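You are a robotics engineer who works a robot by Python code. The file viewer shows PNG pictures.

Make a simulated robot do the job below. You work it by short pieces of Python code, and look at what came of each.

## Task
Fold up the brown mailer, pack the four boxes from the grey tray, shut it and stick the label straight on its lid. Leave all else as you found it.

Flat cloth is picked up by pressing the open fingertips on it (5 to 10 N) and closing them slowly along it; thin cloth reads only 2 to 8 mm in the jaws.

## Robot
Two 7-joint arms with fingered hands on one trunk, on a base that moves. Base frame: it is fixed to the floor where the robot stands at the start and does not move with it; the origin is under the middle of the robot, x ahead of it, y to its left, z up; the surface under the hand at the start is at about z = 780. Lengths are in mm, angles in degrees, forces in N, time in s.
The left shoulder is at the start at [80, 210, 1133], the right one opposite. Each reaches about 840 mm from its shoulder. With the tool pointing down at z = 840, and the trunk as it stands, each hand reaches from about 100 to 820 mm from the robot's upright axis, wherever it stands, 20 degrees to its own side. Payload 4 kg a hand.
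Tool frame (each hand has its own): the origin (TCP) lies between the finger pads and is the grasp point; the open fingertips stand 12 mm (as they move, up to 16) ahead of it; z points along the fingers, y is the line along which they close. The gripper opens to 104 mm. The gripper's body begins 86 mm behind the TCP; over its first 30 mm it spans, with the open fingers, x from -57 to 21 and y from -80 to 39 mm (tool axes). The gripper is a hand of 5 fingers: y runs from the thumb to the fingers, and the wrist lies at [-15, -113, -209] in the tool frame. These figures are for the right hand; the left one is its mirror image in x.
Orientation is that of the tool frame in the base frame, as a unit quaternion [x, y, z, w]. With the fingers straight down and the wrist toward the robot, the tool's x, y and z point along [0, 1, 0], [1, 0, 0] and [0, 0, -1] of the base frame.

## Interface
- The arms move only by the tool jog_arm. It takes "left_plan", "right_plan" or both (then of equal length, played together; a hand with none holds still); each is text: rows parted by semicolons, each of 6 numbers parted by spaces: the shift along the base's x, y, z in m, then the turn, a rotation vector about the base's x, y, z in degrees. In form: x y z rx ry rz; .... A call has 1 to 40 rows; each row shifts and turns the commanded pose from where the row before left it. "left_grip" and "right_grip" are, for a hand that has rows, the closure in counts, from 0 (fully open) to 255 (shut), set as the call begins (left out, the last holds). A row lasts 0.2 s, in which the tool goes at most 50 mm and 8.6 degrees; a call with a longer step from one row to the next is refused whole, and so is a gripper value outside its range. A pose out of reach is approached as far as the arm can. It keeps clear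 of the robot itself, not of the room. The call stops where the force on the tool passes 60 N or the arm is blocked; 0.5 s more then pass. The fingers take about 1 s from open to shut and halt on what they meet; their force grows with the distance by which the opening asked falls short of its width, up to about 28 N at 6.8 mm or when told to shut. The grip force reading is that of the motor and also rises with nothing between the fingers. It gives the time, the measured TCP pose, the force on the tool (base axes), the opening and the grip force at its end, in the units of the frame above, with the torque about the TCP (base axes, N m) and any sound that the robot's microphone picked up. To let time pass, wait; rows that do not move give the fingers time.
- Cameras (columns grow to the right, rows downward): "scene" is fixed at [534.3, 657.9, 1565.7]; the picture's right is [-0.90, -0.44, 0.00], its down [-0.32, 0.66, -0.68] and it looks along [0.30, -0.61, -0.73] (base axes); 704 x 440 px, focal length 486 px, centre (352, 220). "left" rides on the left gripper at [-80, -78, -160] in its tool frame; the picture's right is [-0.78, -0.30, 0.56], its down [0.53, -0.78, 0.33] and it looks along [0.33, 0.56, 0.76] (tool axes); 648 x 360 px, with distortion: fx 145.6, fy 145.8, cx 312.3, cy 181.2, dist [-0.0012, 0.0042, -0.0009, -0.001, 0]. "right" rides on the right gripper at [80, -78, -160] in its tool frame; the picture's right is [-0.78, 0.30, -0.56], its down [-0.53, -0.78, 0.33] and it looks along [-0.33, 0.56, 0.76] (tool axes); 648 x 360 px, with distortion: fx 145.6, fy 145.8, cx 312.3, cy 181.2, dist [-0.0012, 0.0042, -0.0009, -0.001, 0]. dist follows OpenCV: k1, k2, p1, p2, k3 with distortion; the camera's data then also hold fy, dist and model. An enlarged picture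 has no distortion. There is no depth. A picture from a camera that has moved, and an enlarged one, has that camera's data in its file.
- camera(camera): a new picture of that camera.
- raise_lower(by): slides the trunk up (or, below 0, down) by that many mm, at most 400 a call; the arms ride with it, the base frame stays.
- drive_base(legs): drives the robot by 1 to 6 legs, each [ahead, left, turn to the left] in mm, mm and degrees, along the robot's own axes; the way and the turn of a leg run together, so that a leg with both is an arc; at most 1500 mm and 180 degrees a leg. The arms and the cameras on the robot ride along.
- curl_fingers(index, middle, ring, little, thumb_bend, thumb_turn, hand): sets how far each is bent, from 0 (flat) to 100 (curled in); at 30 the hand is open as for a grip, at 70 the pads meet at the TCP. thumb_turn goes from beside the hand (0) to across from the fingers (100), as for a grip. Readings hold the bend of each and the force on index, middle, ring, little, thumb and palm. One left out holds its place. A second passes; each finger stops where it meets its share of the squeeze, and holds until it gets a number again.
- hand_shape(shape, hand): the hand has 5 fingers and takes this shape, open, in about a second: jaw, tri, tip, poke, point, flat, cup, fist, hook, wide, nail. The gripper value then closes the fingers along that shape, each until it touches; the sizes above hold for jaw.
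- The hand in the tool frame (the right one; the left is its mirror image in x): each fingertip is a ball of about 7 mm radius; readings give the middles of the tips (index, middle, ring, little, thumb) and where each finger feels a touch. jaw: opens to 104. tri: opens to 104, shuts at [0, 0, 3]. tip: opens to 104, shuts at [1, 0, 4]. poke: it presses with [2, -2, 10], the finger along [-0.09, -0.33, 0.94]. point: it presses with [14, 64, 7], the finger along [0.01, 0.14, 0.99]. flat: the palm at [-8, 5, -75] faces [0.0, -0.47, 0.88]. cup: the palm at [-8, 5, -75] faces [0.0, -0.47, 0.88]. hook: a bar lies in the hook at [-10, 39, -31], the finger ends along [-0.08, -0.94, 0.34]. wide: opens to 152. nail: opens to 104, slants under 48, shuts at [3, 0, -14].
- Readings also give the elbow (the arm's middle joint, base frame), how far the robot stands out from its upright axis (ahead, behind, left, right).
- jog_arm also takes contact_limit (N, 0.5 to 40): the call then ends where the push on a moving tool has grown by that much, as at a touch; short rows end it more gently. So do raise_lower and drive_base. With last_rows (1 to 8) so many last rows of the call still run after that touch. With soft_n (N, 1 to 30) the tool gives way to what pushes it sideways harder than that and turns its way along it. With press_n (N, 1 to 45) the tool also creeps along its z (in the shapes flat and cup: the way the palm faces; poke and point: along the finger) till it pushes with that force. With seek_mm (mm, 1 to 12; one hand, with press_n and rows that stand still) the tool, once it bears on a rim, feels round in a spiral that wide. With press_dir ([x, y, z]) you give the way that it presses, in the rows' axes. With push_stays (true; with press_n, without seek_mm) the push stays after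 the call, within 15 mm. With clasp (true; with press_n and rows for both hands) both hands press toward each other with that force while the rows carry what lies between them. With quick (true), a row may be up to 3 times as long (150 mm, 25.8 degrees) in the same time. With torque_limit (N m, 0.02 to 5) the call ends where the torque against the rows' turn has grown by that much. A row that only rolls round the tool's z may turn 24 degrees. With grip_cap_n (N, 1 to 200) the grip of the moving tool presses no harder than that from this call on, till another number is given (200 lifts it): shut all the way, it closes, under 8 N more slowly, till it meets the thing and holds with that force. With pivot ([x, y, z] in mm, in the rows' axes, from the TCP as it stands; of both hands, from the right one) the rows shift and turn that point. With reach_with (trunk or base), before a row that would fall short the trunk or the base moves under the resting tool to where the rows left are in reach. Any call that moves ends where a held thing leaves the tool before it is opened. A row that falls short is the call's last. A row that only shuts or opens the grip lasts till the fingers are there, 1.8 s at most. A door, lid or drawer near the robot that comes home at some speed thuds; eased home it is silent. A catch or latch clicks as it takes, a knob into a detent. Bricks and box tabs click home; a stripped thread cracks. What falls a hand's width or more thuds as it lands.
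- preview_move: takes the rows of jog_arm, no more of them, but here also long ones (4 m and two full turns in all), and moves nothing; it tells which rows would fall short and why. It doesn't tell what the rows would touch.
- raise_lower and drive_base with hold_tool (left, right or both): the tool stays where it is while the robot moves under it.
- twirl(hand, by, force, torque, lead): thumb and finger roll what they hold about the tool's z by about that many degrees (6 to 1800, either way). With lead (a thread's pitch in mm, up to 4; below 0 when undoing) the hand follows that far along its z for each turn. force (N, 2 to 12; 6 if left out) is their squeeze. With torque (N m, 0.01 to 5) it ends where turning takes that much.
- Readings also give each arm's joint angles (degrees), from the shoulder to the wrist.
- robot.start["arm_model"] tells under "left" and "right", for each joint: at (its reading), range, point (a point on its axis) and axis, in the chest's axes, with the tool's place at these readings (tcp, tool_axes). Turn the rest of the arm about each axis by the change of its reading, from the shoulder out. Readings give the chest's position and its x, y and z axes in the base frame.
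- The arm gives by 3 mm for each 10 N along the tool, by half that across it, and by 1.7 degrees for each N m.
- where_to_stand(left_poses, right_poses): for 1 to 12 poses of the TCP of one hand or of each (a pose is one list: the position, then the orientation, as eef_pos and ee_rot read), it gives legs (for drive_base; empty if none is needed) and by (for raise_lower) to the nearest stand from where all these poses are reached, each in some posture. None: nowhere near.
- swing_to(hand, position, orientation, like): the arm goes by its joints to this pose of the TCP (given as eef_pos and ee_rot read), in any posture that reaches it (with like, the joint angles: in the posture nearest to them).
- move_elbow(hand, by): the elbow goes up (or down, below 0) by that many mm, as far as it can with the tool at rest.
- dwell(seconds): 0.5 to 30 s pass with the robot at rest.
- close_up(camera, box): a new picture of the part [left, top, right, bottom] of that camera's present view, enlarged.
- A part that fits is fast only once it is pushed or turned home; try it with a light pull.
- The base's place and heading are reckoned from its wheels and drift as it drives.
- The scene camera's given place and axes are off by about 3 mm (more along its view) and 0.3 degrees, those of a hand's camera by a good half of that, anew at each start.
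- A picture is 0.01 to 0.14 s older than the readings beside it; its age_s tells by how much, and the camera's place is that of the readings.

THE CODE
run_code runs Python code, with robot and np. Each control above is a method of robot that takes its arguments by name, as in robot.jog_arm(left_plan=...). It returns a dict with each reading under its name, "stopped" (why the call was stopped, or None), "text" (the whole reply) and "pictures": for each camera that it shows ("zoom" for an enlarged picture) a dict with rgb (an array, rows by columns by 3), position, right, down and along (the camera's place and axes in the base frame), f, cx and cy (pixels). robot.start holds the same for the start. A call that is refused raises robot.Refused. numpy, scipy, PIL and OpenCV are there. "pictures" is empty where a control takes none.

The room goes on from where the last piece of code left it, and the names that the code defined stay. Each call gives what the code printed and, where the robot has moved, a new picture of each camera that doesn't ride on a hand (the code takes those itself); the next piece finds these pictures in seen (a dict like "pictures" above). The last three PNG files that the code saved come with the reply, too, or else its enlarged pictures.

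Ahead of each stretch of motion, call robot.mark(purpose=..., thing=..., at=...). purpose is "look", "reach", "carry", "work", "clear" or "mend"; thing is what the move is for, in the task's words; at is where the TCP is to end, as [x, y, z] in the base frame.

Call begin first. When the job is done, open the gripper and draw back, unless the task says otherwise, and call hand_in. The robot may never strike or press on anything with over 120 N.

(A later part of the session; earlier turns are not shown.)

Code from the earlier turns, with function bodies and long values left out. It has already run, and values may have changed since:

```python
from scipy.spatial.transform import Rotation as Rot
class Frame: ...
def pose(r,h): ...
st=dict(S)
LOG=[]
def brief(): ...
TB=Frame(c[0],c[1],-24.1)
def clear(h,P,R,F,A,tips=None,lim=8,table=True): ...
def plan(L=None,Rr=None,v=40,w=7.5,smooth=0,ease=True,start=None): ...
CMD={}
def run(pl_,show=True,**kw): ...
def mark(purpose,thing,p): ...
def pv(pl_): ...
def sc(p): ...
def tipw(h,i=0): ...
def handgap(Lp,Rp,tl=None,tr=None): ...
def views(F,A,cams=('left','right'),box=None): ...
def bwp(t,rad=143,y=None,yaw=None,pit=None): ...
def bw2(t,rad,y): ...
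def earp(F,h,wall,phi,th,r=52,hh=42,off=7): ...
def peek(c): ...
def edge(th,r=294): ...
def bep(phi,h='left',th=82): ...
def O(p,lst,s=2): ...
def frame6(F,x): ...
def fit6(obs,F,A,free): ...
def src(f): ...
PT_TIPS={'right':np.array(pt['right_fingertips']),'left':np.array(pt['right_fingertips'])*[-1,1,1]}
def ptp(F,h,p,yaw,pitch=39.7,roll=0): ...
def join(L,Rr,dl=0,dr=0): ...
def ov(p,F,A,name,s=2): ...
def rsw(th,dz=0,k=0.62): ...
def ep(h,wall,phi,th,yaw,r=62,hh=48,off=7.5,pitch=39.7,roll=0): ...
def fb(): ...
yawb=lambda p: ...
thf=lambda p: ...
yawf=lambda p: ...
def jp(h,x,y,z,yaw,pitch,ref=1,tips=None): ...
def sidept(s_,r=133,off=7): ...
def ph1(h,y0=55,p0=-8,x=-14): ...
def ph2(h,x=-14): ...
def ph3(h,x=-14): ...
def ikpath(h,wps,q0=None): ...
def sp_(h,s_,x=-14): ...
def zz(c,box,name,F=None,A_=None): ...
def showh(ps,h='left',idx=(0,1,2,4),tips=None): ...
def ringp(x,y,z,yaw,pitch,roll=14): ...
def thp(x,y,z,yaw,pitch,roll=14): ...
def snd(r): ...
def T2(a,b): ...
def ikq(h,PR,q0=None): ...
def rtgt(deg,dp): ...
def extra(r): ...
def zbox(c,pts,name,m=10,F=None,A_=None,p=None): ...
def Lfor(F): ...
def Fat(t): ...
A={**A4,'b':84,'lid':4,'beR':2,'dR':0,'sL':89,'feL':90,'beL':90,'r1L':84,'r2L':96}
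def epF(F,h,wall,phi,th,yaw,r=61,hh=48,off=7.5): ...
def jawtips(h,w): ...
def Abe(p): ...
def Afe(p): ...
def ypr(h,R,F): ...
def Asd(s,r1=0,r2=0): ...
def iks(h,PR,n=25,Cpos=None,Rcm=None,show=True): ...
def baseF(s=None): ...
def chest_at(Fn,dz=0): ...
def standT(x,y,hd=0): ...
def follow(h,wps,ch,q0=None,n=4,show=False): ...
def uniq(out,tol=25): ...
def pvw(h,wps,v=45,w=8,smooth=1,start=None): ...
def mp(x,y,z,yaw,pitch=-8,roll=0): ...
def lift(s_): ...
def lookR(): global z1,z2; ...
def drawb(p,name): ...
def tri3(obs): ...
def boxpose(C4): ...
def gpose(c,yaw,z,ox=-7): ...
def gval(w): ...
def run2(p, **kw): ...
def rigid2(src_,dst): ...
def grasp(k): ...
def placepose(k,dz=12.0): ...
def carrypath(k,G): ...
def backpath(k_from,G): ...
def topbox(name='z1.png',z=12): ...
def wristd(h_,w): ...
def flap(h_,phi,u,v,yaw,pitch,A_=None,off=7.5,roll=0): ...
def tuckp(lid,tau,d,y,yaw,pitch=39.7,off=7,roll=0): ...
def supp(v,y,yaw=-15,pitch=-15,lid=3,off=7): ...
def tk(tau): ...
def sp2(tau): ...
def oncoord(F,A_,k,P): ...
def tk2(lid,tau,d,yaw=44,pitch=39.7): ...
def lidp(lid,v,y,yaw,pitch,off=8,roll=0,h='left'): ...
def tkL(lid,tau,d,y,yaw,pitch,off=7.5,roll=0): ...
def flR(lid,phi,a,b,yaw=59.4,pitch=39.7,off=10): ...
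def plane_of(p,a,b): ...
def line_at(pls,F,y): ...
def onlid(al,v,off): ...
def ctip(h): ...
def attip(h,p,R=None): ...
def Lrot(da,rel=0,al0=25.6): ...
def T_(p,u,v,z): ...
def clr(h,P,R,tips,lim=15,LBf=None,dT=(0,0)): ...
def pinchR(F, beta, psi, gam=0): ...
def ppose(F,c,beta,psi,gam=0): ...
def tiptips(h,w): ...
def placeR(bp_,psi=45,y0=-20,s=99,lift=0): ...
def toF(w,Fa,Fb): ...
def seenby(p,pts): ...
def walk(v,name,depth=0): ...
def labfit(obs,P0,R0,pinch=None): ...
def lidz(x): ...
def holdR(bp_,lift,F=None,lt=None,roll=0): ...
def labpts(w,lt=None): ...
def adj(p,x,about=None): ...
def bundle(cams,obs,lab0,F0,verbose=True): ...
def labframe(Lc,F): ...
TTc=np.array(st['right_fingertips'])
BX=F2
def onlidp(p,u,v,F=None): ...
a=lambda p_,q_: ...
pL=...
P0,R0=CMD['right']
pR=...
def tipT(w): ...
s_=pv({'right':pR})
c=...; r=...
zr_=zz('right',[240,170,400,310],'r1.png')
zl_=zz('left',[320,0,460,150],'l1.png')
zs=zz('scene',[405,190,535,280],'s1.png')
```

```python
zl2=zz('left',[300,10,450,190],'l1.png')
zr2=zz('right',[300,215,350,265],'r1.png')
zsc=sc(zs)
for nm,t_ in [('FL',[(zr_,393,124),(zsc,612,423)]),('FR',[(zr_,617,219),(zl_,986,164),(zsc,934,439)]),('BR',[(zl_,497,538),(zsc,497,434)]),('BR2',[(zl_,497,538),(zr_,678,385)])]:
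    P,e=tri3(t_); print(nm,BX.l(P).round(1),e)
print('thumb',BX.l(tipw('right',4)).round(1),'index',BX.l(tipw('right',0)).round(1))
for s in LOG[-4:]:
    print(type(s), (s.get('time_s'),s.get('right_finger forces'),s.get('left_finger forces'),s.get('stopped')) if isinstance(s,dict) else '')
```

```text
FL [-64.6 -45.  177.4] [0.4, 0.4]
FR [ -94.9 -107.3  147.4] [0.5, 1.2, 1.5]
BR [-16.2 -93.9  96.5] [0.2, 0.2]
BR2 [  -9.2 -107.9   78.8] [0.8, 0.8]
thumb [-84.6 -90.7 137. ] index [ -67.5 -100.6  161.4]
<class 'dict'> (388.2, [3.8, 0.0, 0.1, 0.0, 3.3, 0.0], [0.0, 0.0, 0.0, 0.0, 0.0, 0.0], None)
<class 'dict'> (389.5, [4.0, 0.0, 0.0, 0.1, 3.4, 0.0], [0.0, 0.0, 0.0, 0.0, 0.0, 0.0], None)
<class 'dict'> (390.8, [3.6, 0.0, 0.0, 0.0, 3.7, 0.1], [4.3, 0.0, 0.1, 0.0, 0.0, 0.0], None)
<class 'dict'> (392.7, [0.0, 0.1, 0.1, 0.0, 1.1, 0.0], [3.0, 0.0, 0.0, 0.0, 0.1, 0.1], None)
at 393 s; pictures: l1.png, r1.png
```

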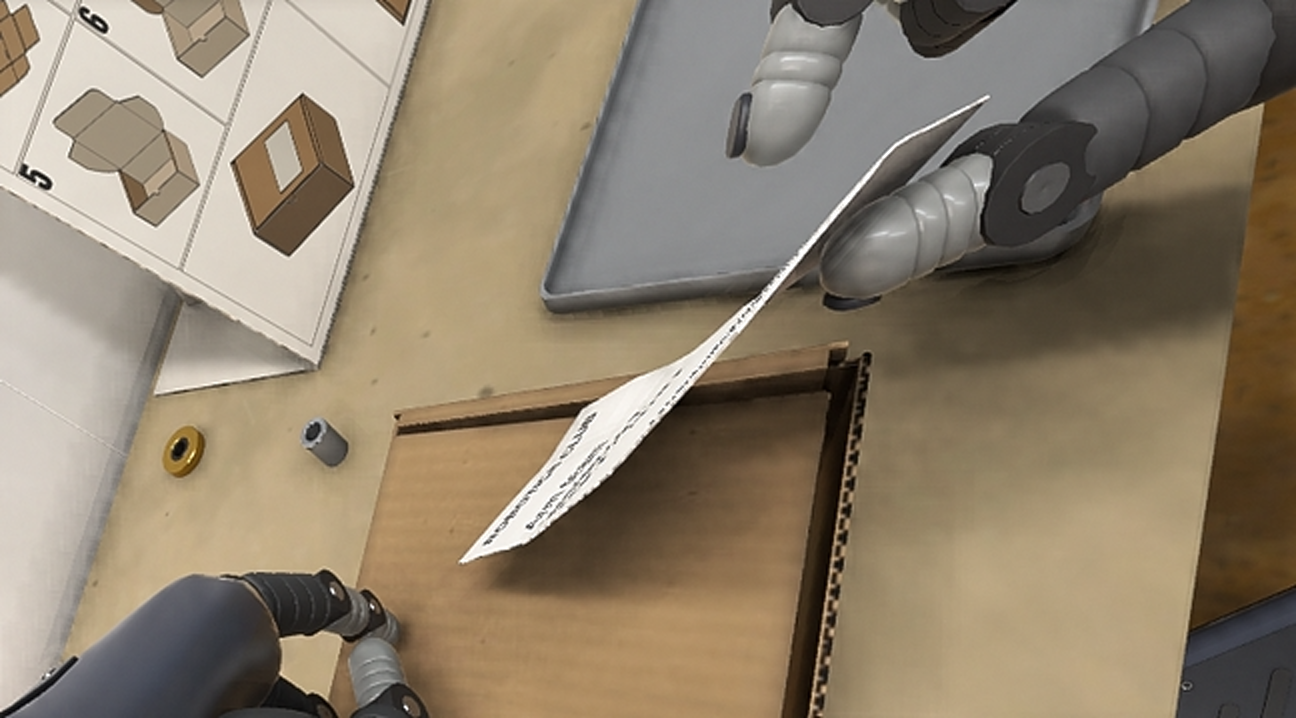

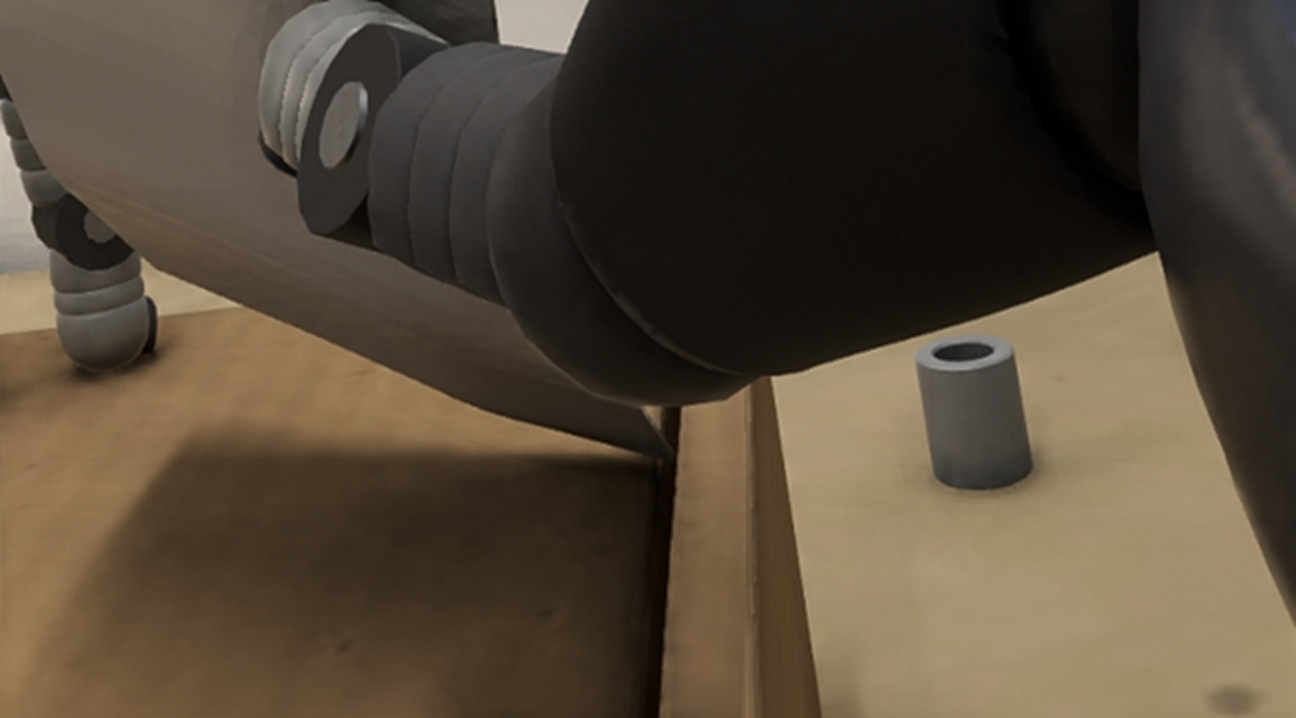

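```python
P0,R0=CMD['right']; pcn=BX.l(P0+R0.apply([1,-2,3])); print(pcn.round(1))
pL=plan(L=[ptp(BX,'left',[46,-19,98],-50,48),ptp(BX,'left',[44,15,120],-50,48),ptp(BX,'left',[38,58,135],-50,48)],v=26,smooth=1,start={'left':CMD['left']})['left']
wp=lambda x:(P0+BX.wv(np.array(x)-pcn),R0)
pR0=[CMD['right']]+[wp(pcn+[0.6*i,0,-0.3*i]) for i in range(1,len(pL))]
mark('mend','label',wp([-12,-39.5,172])[0])
r=run(join(pL,pR0),right_grip=255,grip_cap_n=12); extra(r)
zl_=zbox('left',[BX.w(x) for x in [(60,25,77),(60,-115,77),(-100,-115,160),(-90,25,77),(-60,-45,185)]],'l1.png',4)
zr_=zz('right',[240,170,400,310],'r1.png')
```

```text
[-76.2 -97.3 149.4]
left err [-0.2  0.2  1.9] [-0.  -0.   0.2]
right err [1.  1.3 0. ] [0.1 0.2 0.1]
t 394.5 stopped: None
  left [727.9, 216.4, 926.2] F [0.1, -0.3, -0.3] T [0.02, 0.0, -0.02] w 96.1 ff [0.0, 0.1, 0.0, 0.0, 0.1, 0.1] q [54.3, 86.6, -82.0, 79.4, 94.2, -69.8, -19.3]
  right [574.4, 46.8, 929.8] F [0.0, 0.1, 0.0] T [0.02, -0.02, -0.03] w 7.1 ff [1.8, 0.0, 0.0, 0.0, 2.7, 0.0] q [55.0, 34.4, -114.0, 97.9, 81.7, 40.3, -13.9]
  !! right_touch: [[0.9, -3.2, 2.6], -, -, -, [0.8, -3.2, 2.2]]
at 394 s; pictures: scene, l1.png, r1.png
```

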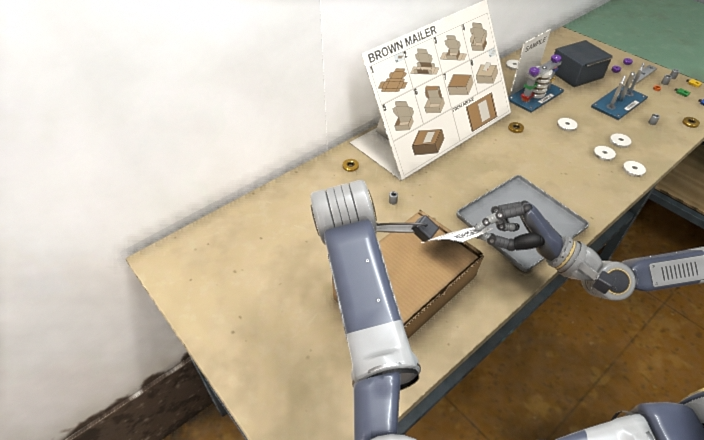

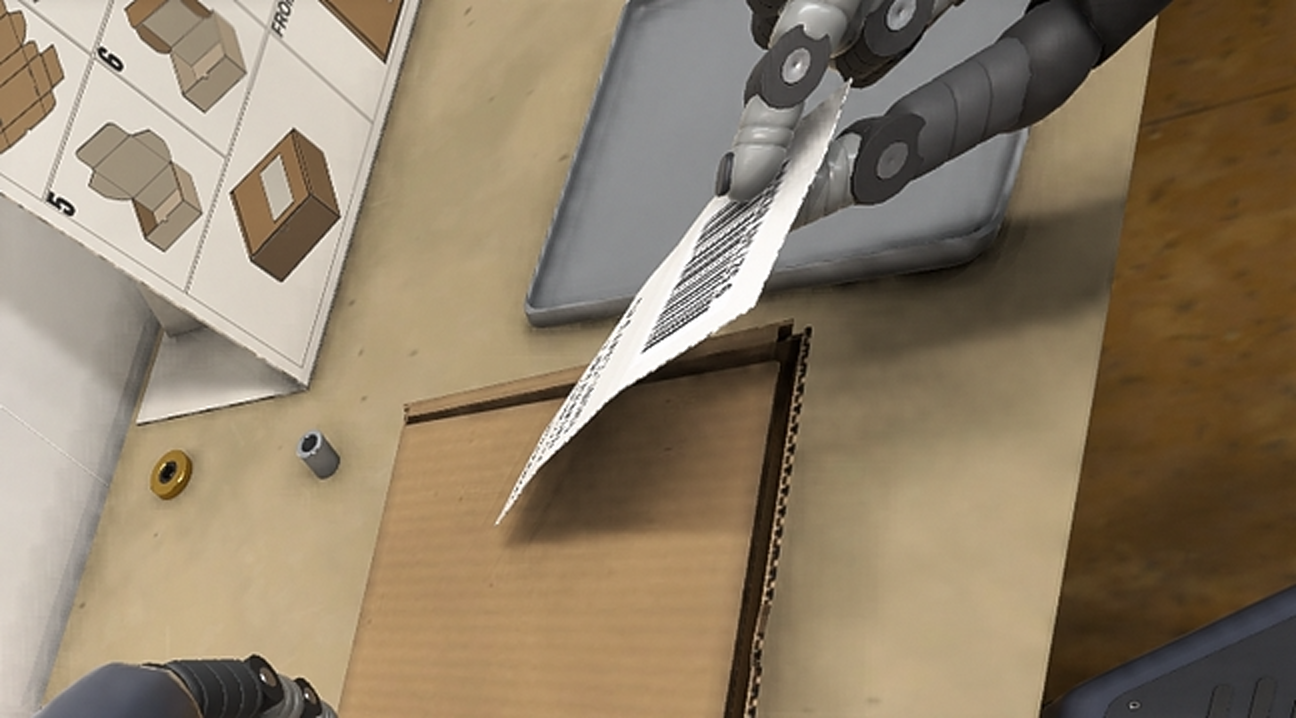

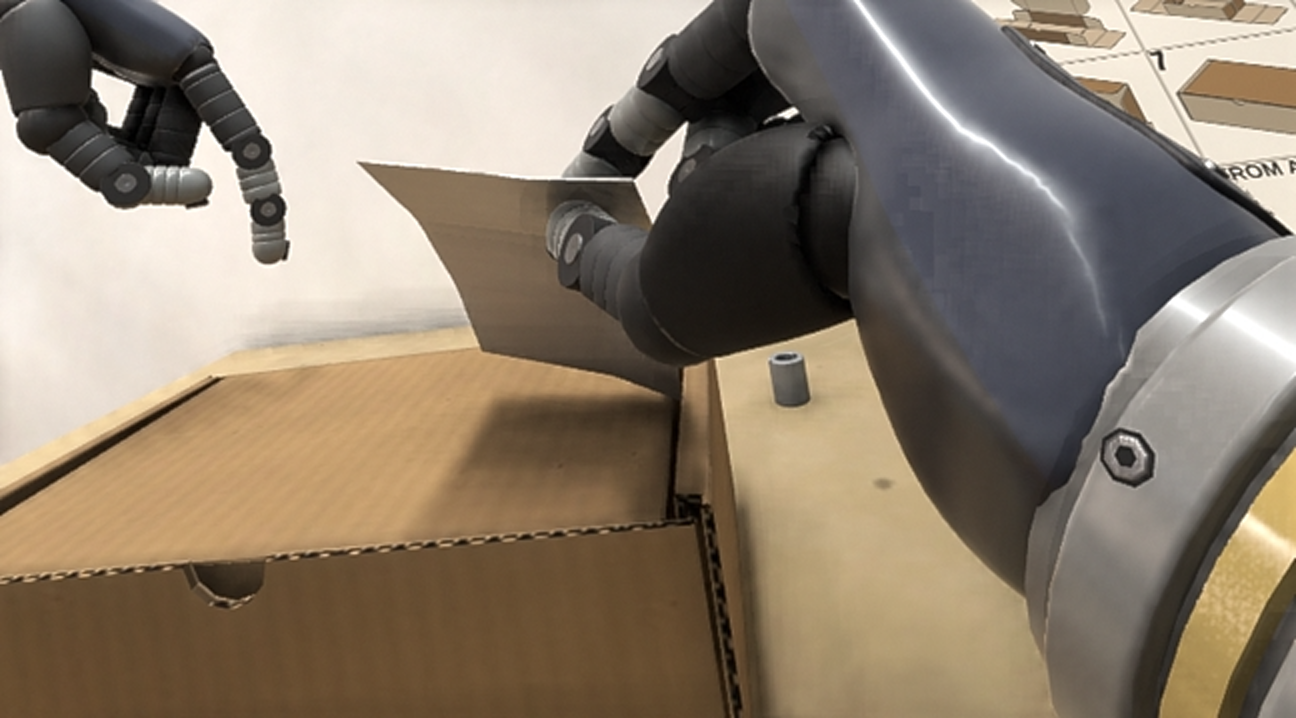

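```python
pR=[CMD['right']]+[wp(x) for x in [(-70,-96,153),(-63,-94,163),(-54,-90,174),(-43,-80,182),(-30,-64,182),(-19,-49,176),(-13,-41,169),(-12,-39.5,165)]]
r=run({'right':pR}); extra(r)
c=[BX.w(x) for x in [(62,25,85),(62,-65,85),(-35,25,185),(-35,-65,185)]]
zr_=zbox('right',c+[BX.w(x) for x in [(75,115,77),(75,-115,77),(-85,118,76)]],'r1.png',6)
zl_=zbox('left',c+[BX.w(x) for x in [(-85,118,76),(-85,-118,76),(75,-115,77)]],'l1.png',4)
zs=zz('scene',[375,195,495,325],'s1.png')
```

```text
right err [ 1.1  1.6 -0.4] [0.1 0.2 0.1]
t 396.4 stopped: None
  left [728.4, 217.2, 926.1] F [-0.1, 0.4, 0.1] T [0.0, 0.01, -0.02] w 96.1 ff [0.0, 0.0, 0.1, 0.0, 0.1, 0.1] q [54.3, 86.5, -82.1, 79.3, 94.0, -69.8, -19.3]
  right [652.5, 78.9, 946.5] F [0.6, -0.1, -0.5] T [0.01, 0.0, 0.01] w 0.0 ff [6.8, 0.0, 0.0, 0.0, 6.4, 0.1] q [25.9, 34.0, -87.7, 85.6, 88.9, 38.1, -19.6]
  !! right_touch: [[1.5, -2.4, 3.6], -, -, -, [1.7, -3.7, 2.7]]
at 396 s; pictures: scene, r1.png, l1.png, s1.png
```

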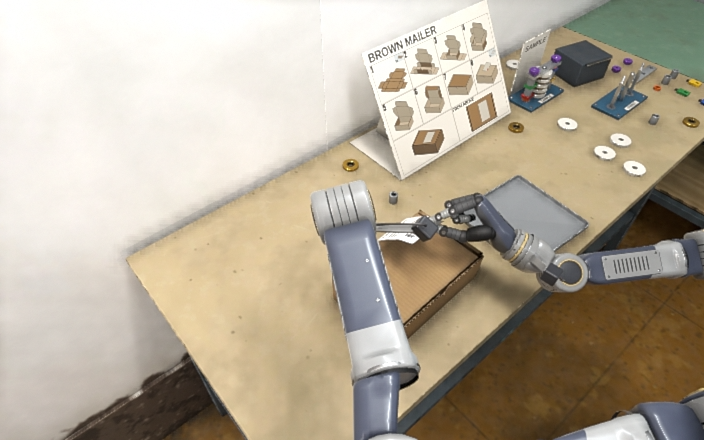

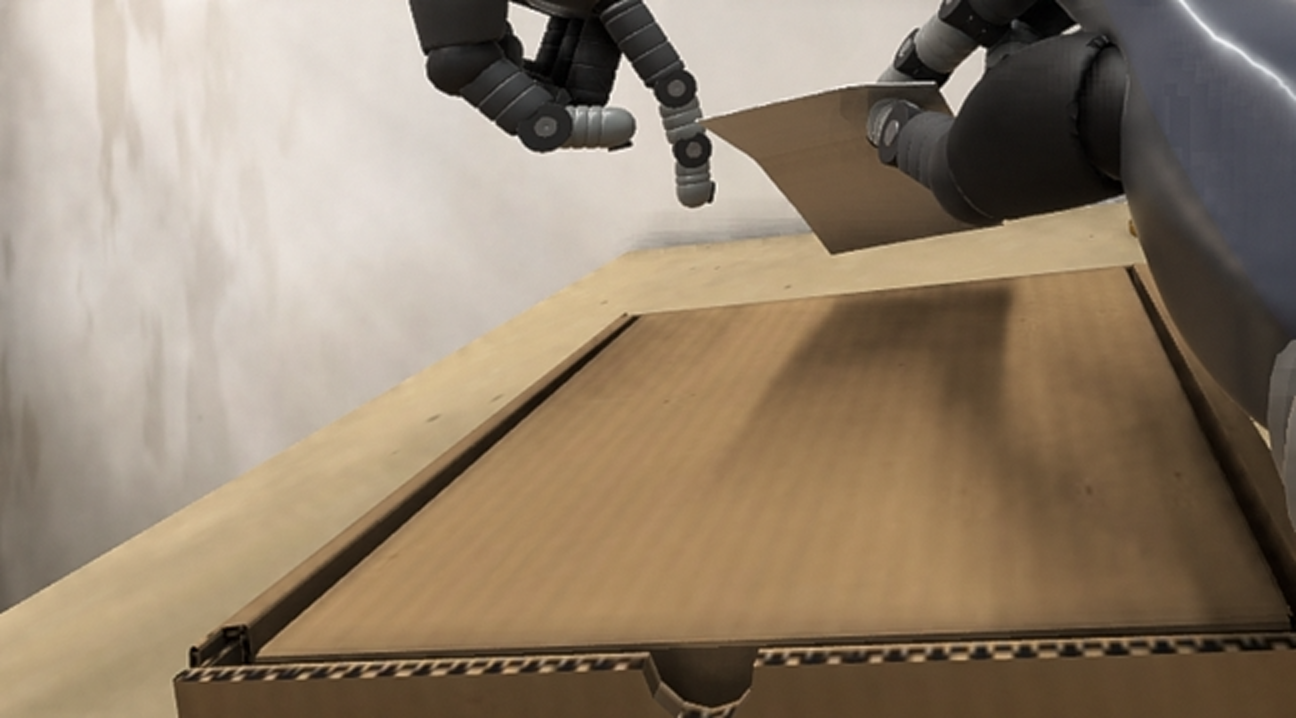

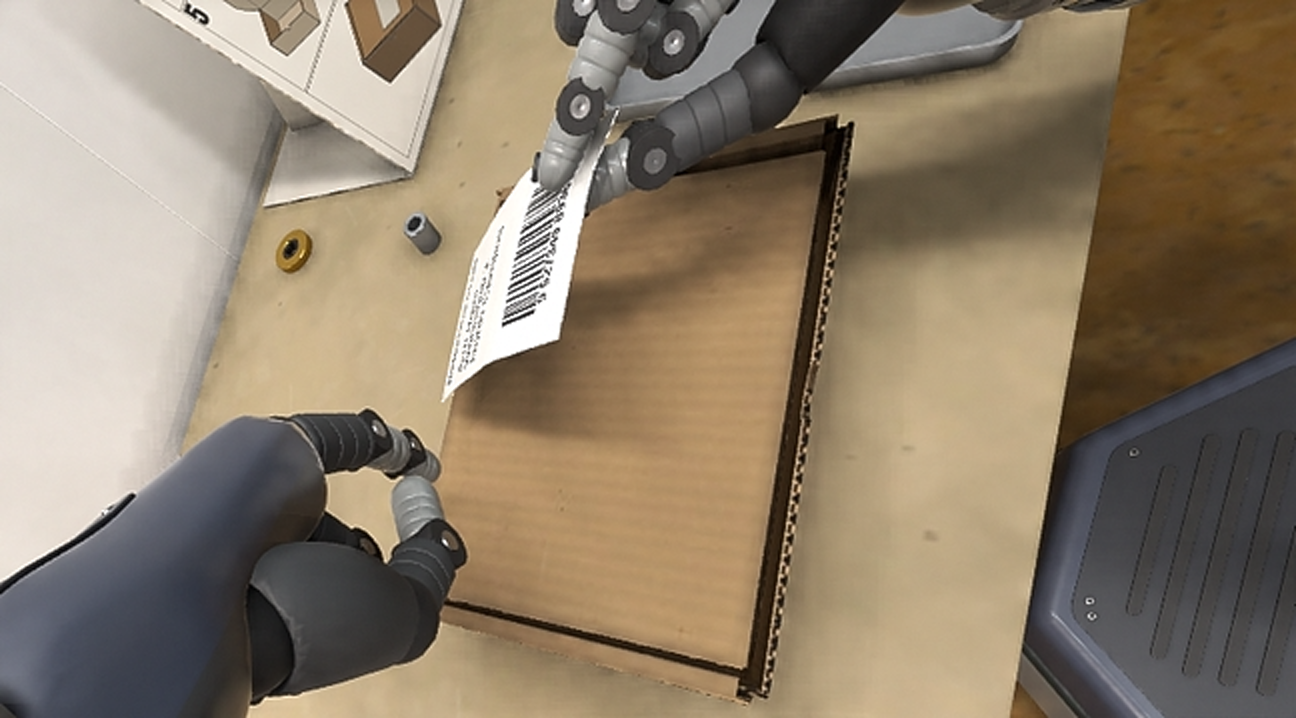

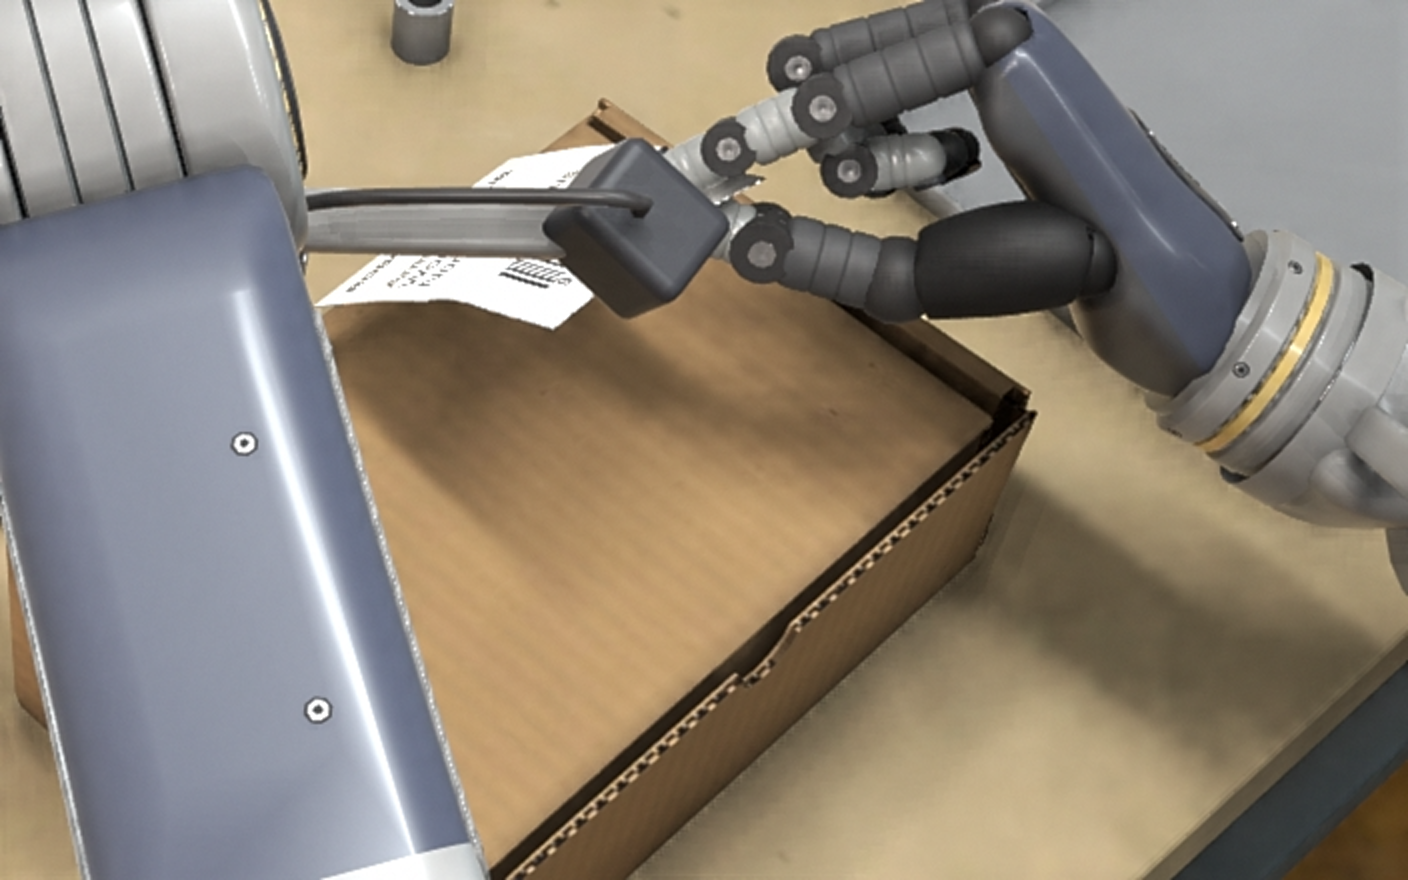

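```python
obs=[('r','lBL',639,316),('r','lBR',1126,267),('r','lFL',256,655),('r','wL',178,678),('r','FL',697,121),('r','FR',936,83),('r','BL',832,254),('r','BR',1003,224),
('l','lFR',825,152),('l','lFL',746,671),('l','wR',851,124),('l','wL',765,693),('l','FL',558,340),('l','FR',619,108),('l','BL',443,402),
('s','lFR',995,417),('s','lBR',589,120),('s','wR',1033,413),('s','BR',508,157),('s','FR',764,181),('s','FL',553,328),('s','BL',315,305)]
l0=dict(zip(['FL','FR','BL','BR'],BX.l(labpts(pose(st,'right')))))
F2,cc,Lc=bundle({'r':zr_,'l':zl_,'s':sc(zs)},obs,l0,BX)
Pl,Rl=labframe(Lc,F2); print((Rot.from_euler('z',-F2.deg,degrees=True)*Rl).as_euler('ZYX',degrees=True).round(1))
pcw=(tipw('right',0)+tipw('right',4))/2
print('pinch',F2.l(pcw).round(1),'in label',Rl.inv().apply(pcw-Pl).round(1),st['right_fingertips'])
print('w',np.linalg.norm(Lc['FL']-Lc['FR']).round(1),np.linalg.norm(Lc['BL']-Lc['BR']).round(1),'len',np.linalg.norm(Lc['FL']-Lc['BL']).round(1),np.linalg.norm(Lc['FR']-Lc['BR']).round(1))
```

```text
box [-0.4 -0.7 -0.  -0.3] rms 0.47 max 1.3
r [-0.3 -0.2 -0.5 -0.3 -0.1 -0.1]
l [ 0.8  0.5  0.6 -0.3 -0.2  0.3]
s [-0.1  1.7  1.9 -0.  -0.1  0.5]
FL [-19.7  23.9 169.1]
FR [-24.7 -51.  171.3]
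BL [67.4 14.5 97.1]
BR [ 65.3 -60.8 102.9]
skew -0.9
[-5.4 38.3 -5.8]
pinch [-12.7 -35.9 163.9] in label [ 14.1 -20.2   0. ] [[2.7, 1.4, 2.9], [-8.3, -2.3, -57.7], [-25.1, -3.8, -66.4], [-36.4, -5.1, -71.3], [0.8, -9.3, 2.5]]
w 75.1 75.5 len 113.4 113.5
at 396 s; pictures: none, as the robot has not moved
```

```python
BX=F2
Pt,Rt=CMD['right']; lab_t=(Rt.inv().apply(Pl-Pt),Rt.inv()*Rl); TTc=np.array(st['right_fingertips'])
for b in (41,44):
    w=holdR(b,0); pc0=BX.l(w[0]+w[1].apply([1.7,-3.5,2.8])); print(b,ypr('right',w[1],BX).round(1),pc0.round(1))
    for h_,dist in [(34,87),(30,88)]:
        w2=(w[0]+BX.wv([56.2-dist-pc0[0],0,77+h_-pc0[2]]),w[1]); print('  ',h_,TB.l(w2[0]+w2[1].apply([-15,-113,-209])).round(),clear('right',*w2,BX,A,tipT(10),10),handgap(ptp(BX,'left',[8,-33,82],-50,48),w2,PT_TIPS['left'],tipT(10)))
hov=holdR(43,11)
pR=plan(Rr=[hov],v=12,w=3.5,start={'right':CMD['right']})['right']; print(len(pR),[BX.l(labpts(w))[:,2].min().round() for w in pR])
s_=pv({'right':pR}); print(s_)
if 'every row' in s_:
    mark('mend','label',holdR(43,0)[0])
    r=run({'right':pR}); extra(r)
    c=list(labpts(pose(st,'right')))
    zr_=zbox('right',c+[BX.w(x) for x in [(75,115,77),(75,-115,77),(-85,118,76)]],'r1.png',6)
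    zl_=zbox('left',c+[BX.w(x) for x in [(-85,118,76),(-85,-118,76),(75,-115,77)]],'l1.png',4)
    zs=zz('scene',[375,200,495,325],'s1.png')
```

```text
41 [  9.8 -27.2  49.7] [-19.6 -42.6 143.6]
   34 [ -54. -558.   53.] {'f:t1': 8.8, 'f:palm': 8.9, 'feR:l2': 8.6, 'feR:l3': 9.1, 'lid:l2': 8.1, 'lid:l3': 8.6, 'dR:l2': 8.2, 'dR:l3': 8.7, 'sR:l2': 9.5, 'sR:palm': 8.8, 'sR:l3': 9.3, 'rimR:l2': 4.8, 'rimR:l3': 5.3, 'inR:l2': 4.8, 'inR:l3': 5.3} (17, np.str_('i1'), np.str_('i3'))
   30 [ -55. -558.   49.] {'f:t1': 4.7, 'f:palm': 8.0, 'f:t2': 6.7, 'feR:l2': 5.5, 'feR:palm': 8.8, 'feR:l3': 5.8, 'lid:l2': 4.1, 'lid:t1': 9.4, 'lid:l3': 4.6, 'dR:l2': 4.3, 'dR:l3': 4.8, 'tuck:t1': 9.4, 'sR:l2': 7.0, 'sR:palm': 7.2, 'sR:l3': 6.0, 'rimR:l1': 8.0, 'rimR:l2': 1.4, 'rimR:palm': 9.2, 'rimR:l3': 1.9, 'inR:l1': 8.0, 'inR:l2': 1.4, 'inR:l3': 1.9} (19, np.str_('i1'), np.str_('i3'))
44 [  9.5 -24.2  50.2] [-16.  -42.6 147.5]
   34 [ -56. -558.   64.] {'feR:l2': 9.8, 'lid:l2': 9.5, 'dR:l2': 9.6, 'rimR:l2': 6.1, 'rimR:l3': 6.6, 'inR:l2': 6.1, 'inR:l3': 6.6} (17, np.str_('i1'), np.str_('i3'))
   30 [ -57. -558.   60.] {'f:t1': 7.1, 'f:palm': 9.8, 'f:t2': 9.1, 'feR:l2': 6.6, 'feR:l3': 7.1, 'lid:l2': 5.6, 'lid:l3': 6.1, 'dR:l2': 5.7, 'dR:l3': 6.2, 'sR:l2': 7.8, 'sR:palm': 9.2, 'sR:l3': 7.3, 'rimR:l1': 8.4, 'rimR:l2': 2.6, 'rimR:l3': 3.1, 'inR:l1': 8.4, 'inR:l2': 2.6, 'inR:l3': 3.1} (18, np.str_('i1'), np.str_('i3'))
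4 [np.float64(97.0), np.float64(95.0), np.float64(90.0), np.float64(88.0)]
every row is in reach
right err [ 0.8  1.4 -1. ] [-0.   0.1  0.1]
t 397.3 stopped: None
  left [728.3, 217.2, 926.1] F [0.0, 0.2, -0.2] T [0.02, 0.03, 0.01] w 96.1 ff [0.1, 0.0, 0.0, 0.0, 0.0, 0.0] q [54.2, 86.5, -82.1, 79.3, 94.0, -69.8, -19.4]
  right [646.6, 75.7, 938.1] F [-0.6, 0.4, 0.0] T [-0.02, 0.02, -0.01] w 0.0 ff [6.9, 0.0, 0.0, 0.0, 6.4, 0.0] q [28.9, 32.3, -88.6, 87.2, 90.8, 35.5, -16.4]
  !! right_touch: [[1.7, -3.0, 3.0], -, -, -, [1.2, -3.0, 3.2]]
at 397 s; pictures: scene, r1.png, l1.png, s1.png
```

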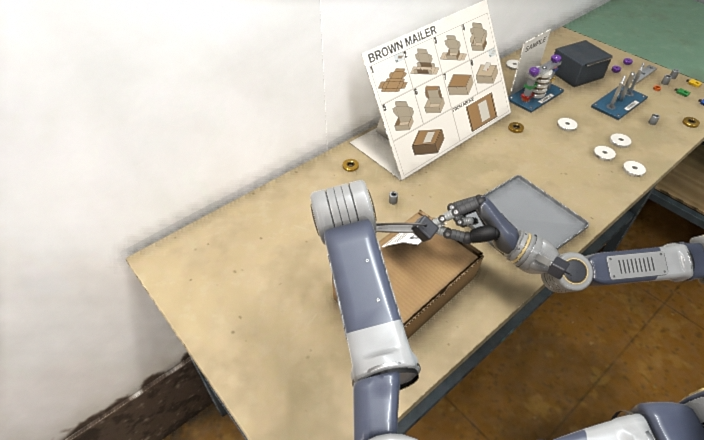

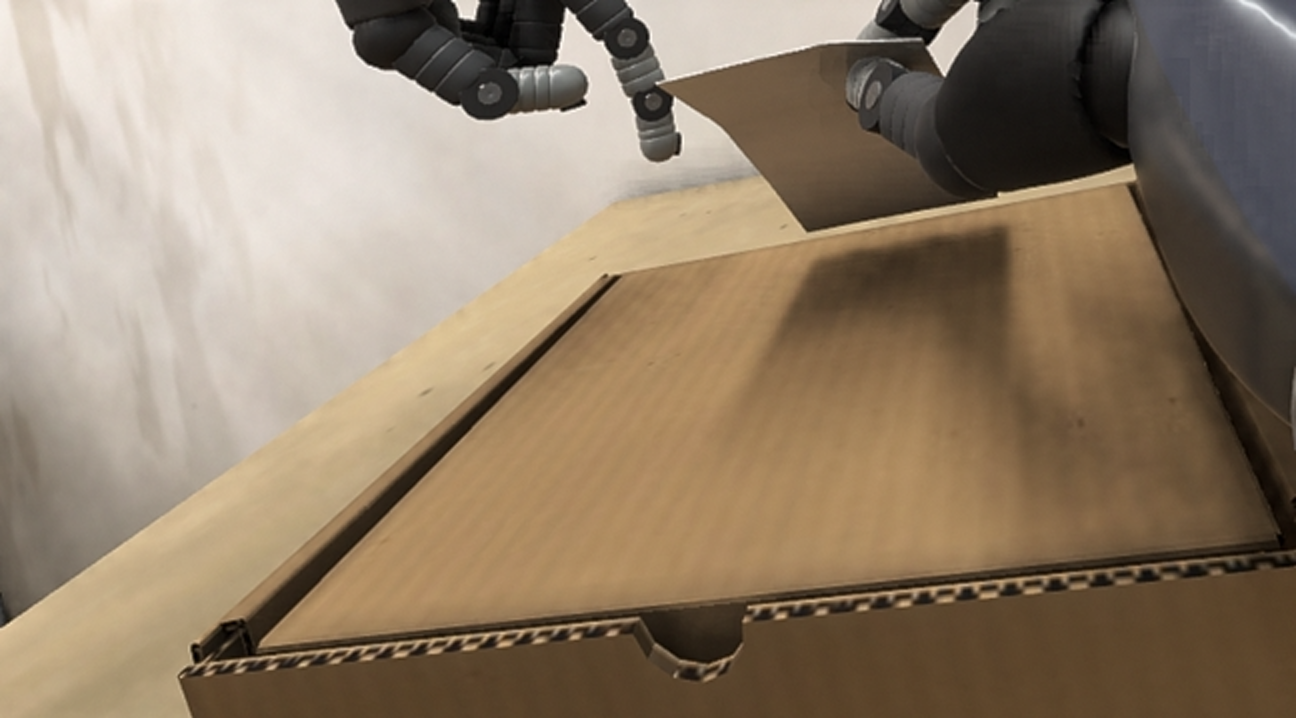

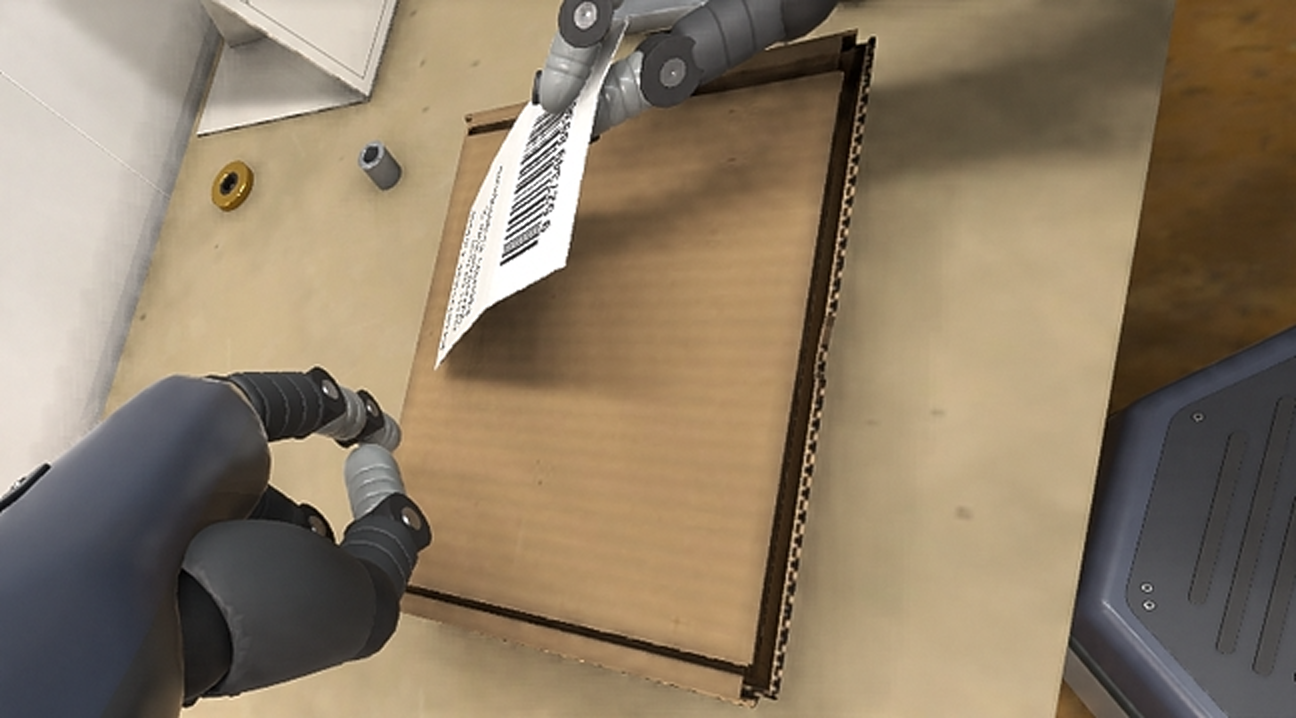

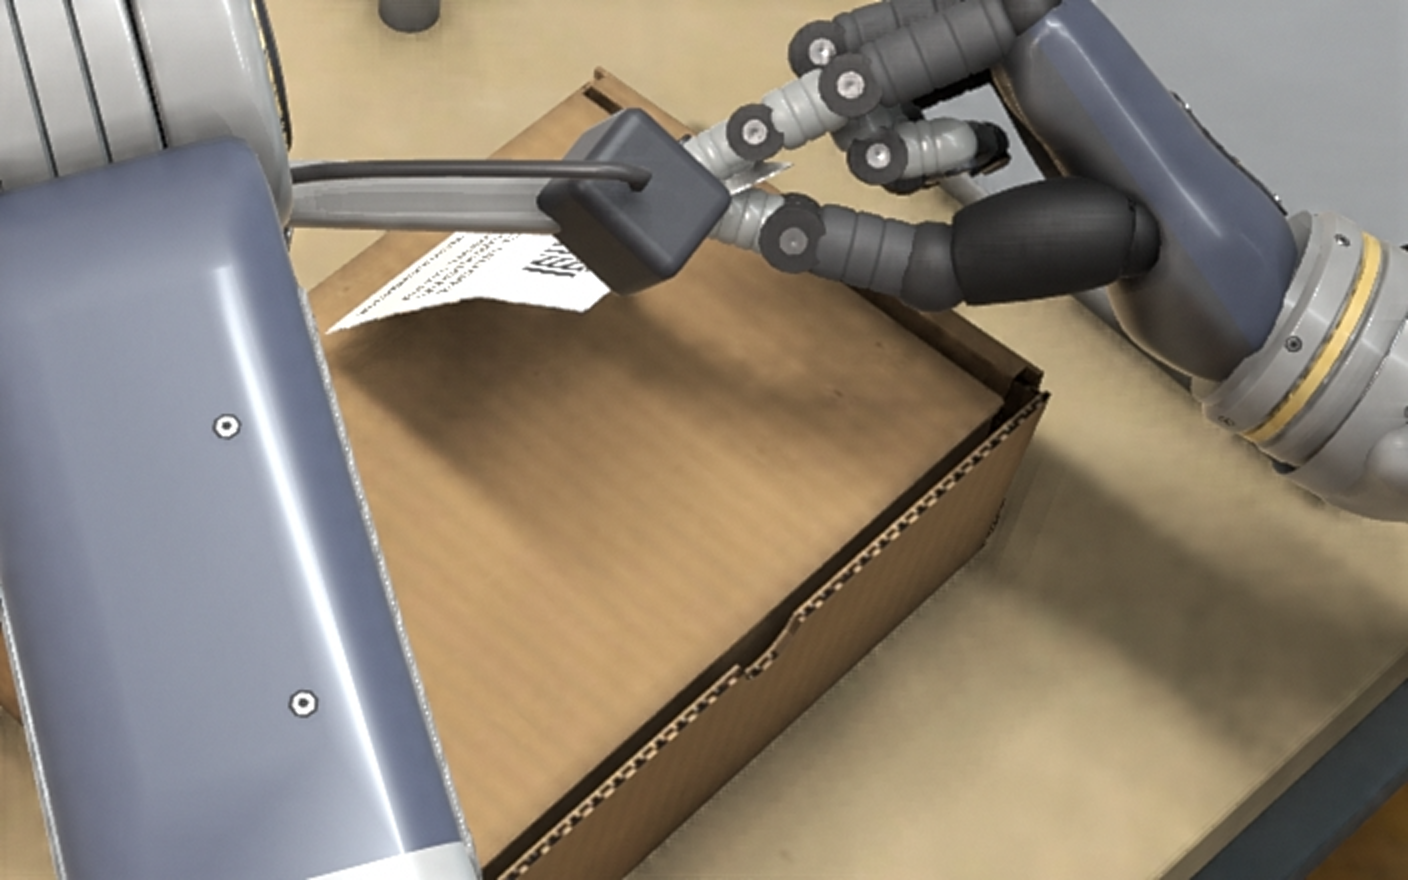

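```python
obs=[('r','lBL',622,275),('r','lBR',1127,184),('r','lFL',256,650),('r','lFR',1278,538),('r','wL',182,674),('r','FL',657,83),('r','FR',922,40),('r','BL',807,232),('r','BR',999,196),
('l','lFR',843,72),('l','lFL',750,668),('l','lBR',467,136),('l','wR',872,40),('l','wL',773,693),('l','FL',565,266),('l','FR',627,20),('l','BL',435,370),
('s','lFR',1004,399),('s','lBR',583,92),('s','wR',1046,395),('s','FR',793,164),('s','FL',584,312),('s','BL',326,333)]
l0=dict(zip(['FL','FR','BL','BR'],BX.l(labpts(pose(st,'right')))))
F2,cc,Lc=bundle({'r':zr_,'l':zl_,'s':sc(zs)},obs,l0,BX)
Pl,Rl=labframe(Lc,F2); print((Rot.from_euler('z',-F2.deg,degrees=True)*Rl).as_euler('ZYX',degrees=True).round(1))
pcw=(tipw('right',0)+tipw('right',4))/2
print('pinch',F2.l(pcw).round(1),'in label',Rl.inv().apply(pcw-Pl).round(1))
```

```text
box [ 0.3  1.3 -0.3 -1.2] rms 0.4 max 1.1
r [-0.7 -0.2 -0.6 -0.1 -0.2  0. ]
l [ 1.5  0.3  0.9  0.1 -0.3  0.1]
s [ 0.8  3.2  2.1  0.1 -0.1  0.1]
FL [-25.3  16.4 167.5]
FR [-27.4 -59.  163.9]
BL [56.  15.7 88.1]
BR [-178.8  -83.6  179.8]
skew -29.7
[-162.6   60.4  -95.3]
pinch [-17.5 -42.3 157.1] in label [74.9 20.8 23.1]
at 397 s; pictures: none, as the robot has not moved
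```

```python
BX=Frame(F2.o[0],F2.o[1],(F2.deg+BX.deg)/2,(F2.o[2]+BX.o[2])/2)
P0,R0=CMD['right']; pc0=BX.l(pcw); print(pc0.round(1))
seq=[(74,73.5),(68.5,73.7),(62,77),(55,80.2),(48,83),(41,85.2),(35,86.6)]
pR=[CMD['right']]+[(P0+BX.wv(np.array([56.2-d_,pc0[1]+1.3,77.2+h_])-pc0),R0) for h_,d_ in seq]
pL=plan(L=[ptp(BX,'left',[30,10,128],-50,48),ptp(BX,'left',[14,-31,104],-50,48)],v=22,smooth=1,start={'left':CMD['left']})['left']
p=join(pL,pR,5,0); s_=pv(p); print(s_,len(pL),len(pR),clear('right',*pR[-1],BX,A,TTc,9),min((handgap(a,b) for a,b in zip(p['left'],p['right'])),key=lambda x:x[0]))
print('L thumb',BX.l(pL[-1][0]+pL[-1][1].apply(PT_TIPS['left'][4])).round())
if 'every row' in s_:
    mark('mend','label',pR[-1][0])
    r=run(p); extra(r)
    c=[BX.w(x) for x in [(60,25,77),(60,-65,77),(-45,25,125),(-45,-65,125)]]
    zr_=zbox('right',c+[BX.w(x) for x in [(75,115,77),(75,-115,77)]],'r1.png',6)
    zl_=zbox('left',c+[BX.w(x) for x in [(-85,118,76),(-85,-118,76),(75,-115,77)]],'l1.png',4)
    zs=zz('scene',[375,200,495,325],'s1.png')
```

```text
[-17.6 -42.2 156.5]
every row is in reach 7 8 {'rimR:l2': 7.8, 'rimR:l3': 8.3, 'inR:l2': 7.8, 'inR:l3': 8.3} (27, np.str_('t3'), np.str_('i3'))
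L thumb [ -6. -13. 135.]
left err [-1.9  1.1 -0.3] [0.1 0.  0.4]
right err [0.1 1.  0.7] [-0.1  0.1  0.2]
t 400.0 stopped: None
  left [671.9, 143.6, 892.1] F [-0.4, -0.7, -0.7] T [-0.02, -0.01, -0.01] w 96.1 ff [0.1, 0.1, 0.1, 0.0, 0.0, 0.0] q [46.6, 84.8, -87.5, 87.1, 85.7, -63.6, -2.7]
  right [634.4, 81.1, 895.5] F [-0.5, -0.7, 0.2] T [-0.02, 0.0, -0.03] w 0.0 ff [6.7, 0.0, 0.0, 0.0, 6.4, 0.0] q [30.8, 30.8, -95.1, 82.1, 82.5, 40.9, -7.2]
  !! right_touch: [[1.5, -3.7, 3.7], -, -, -, [1.7, -4.5, 2.6]]
at 400 s; pictures: scene, r1.png, l1.png, s1.png
```

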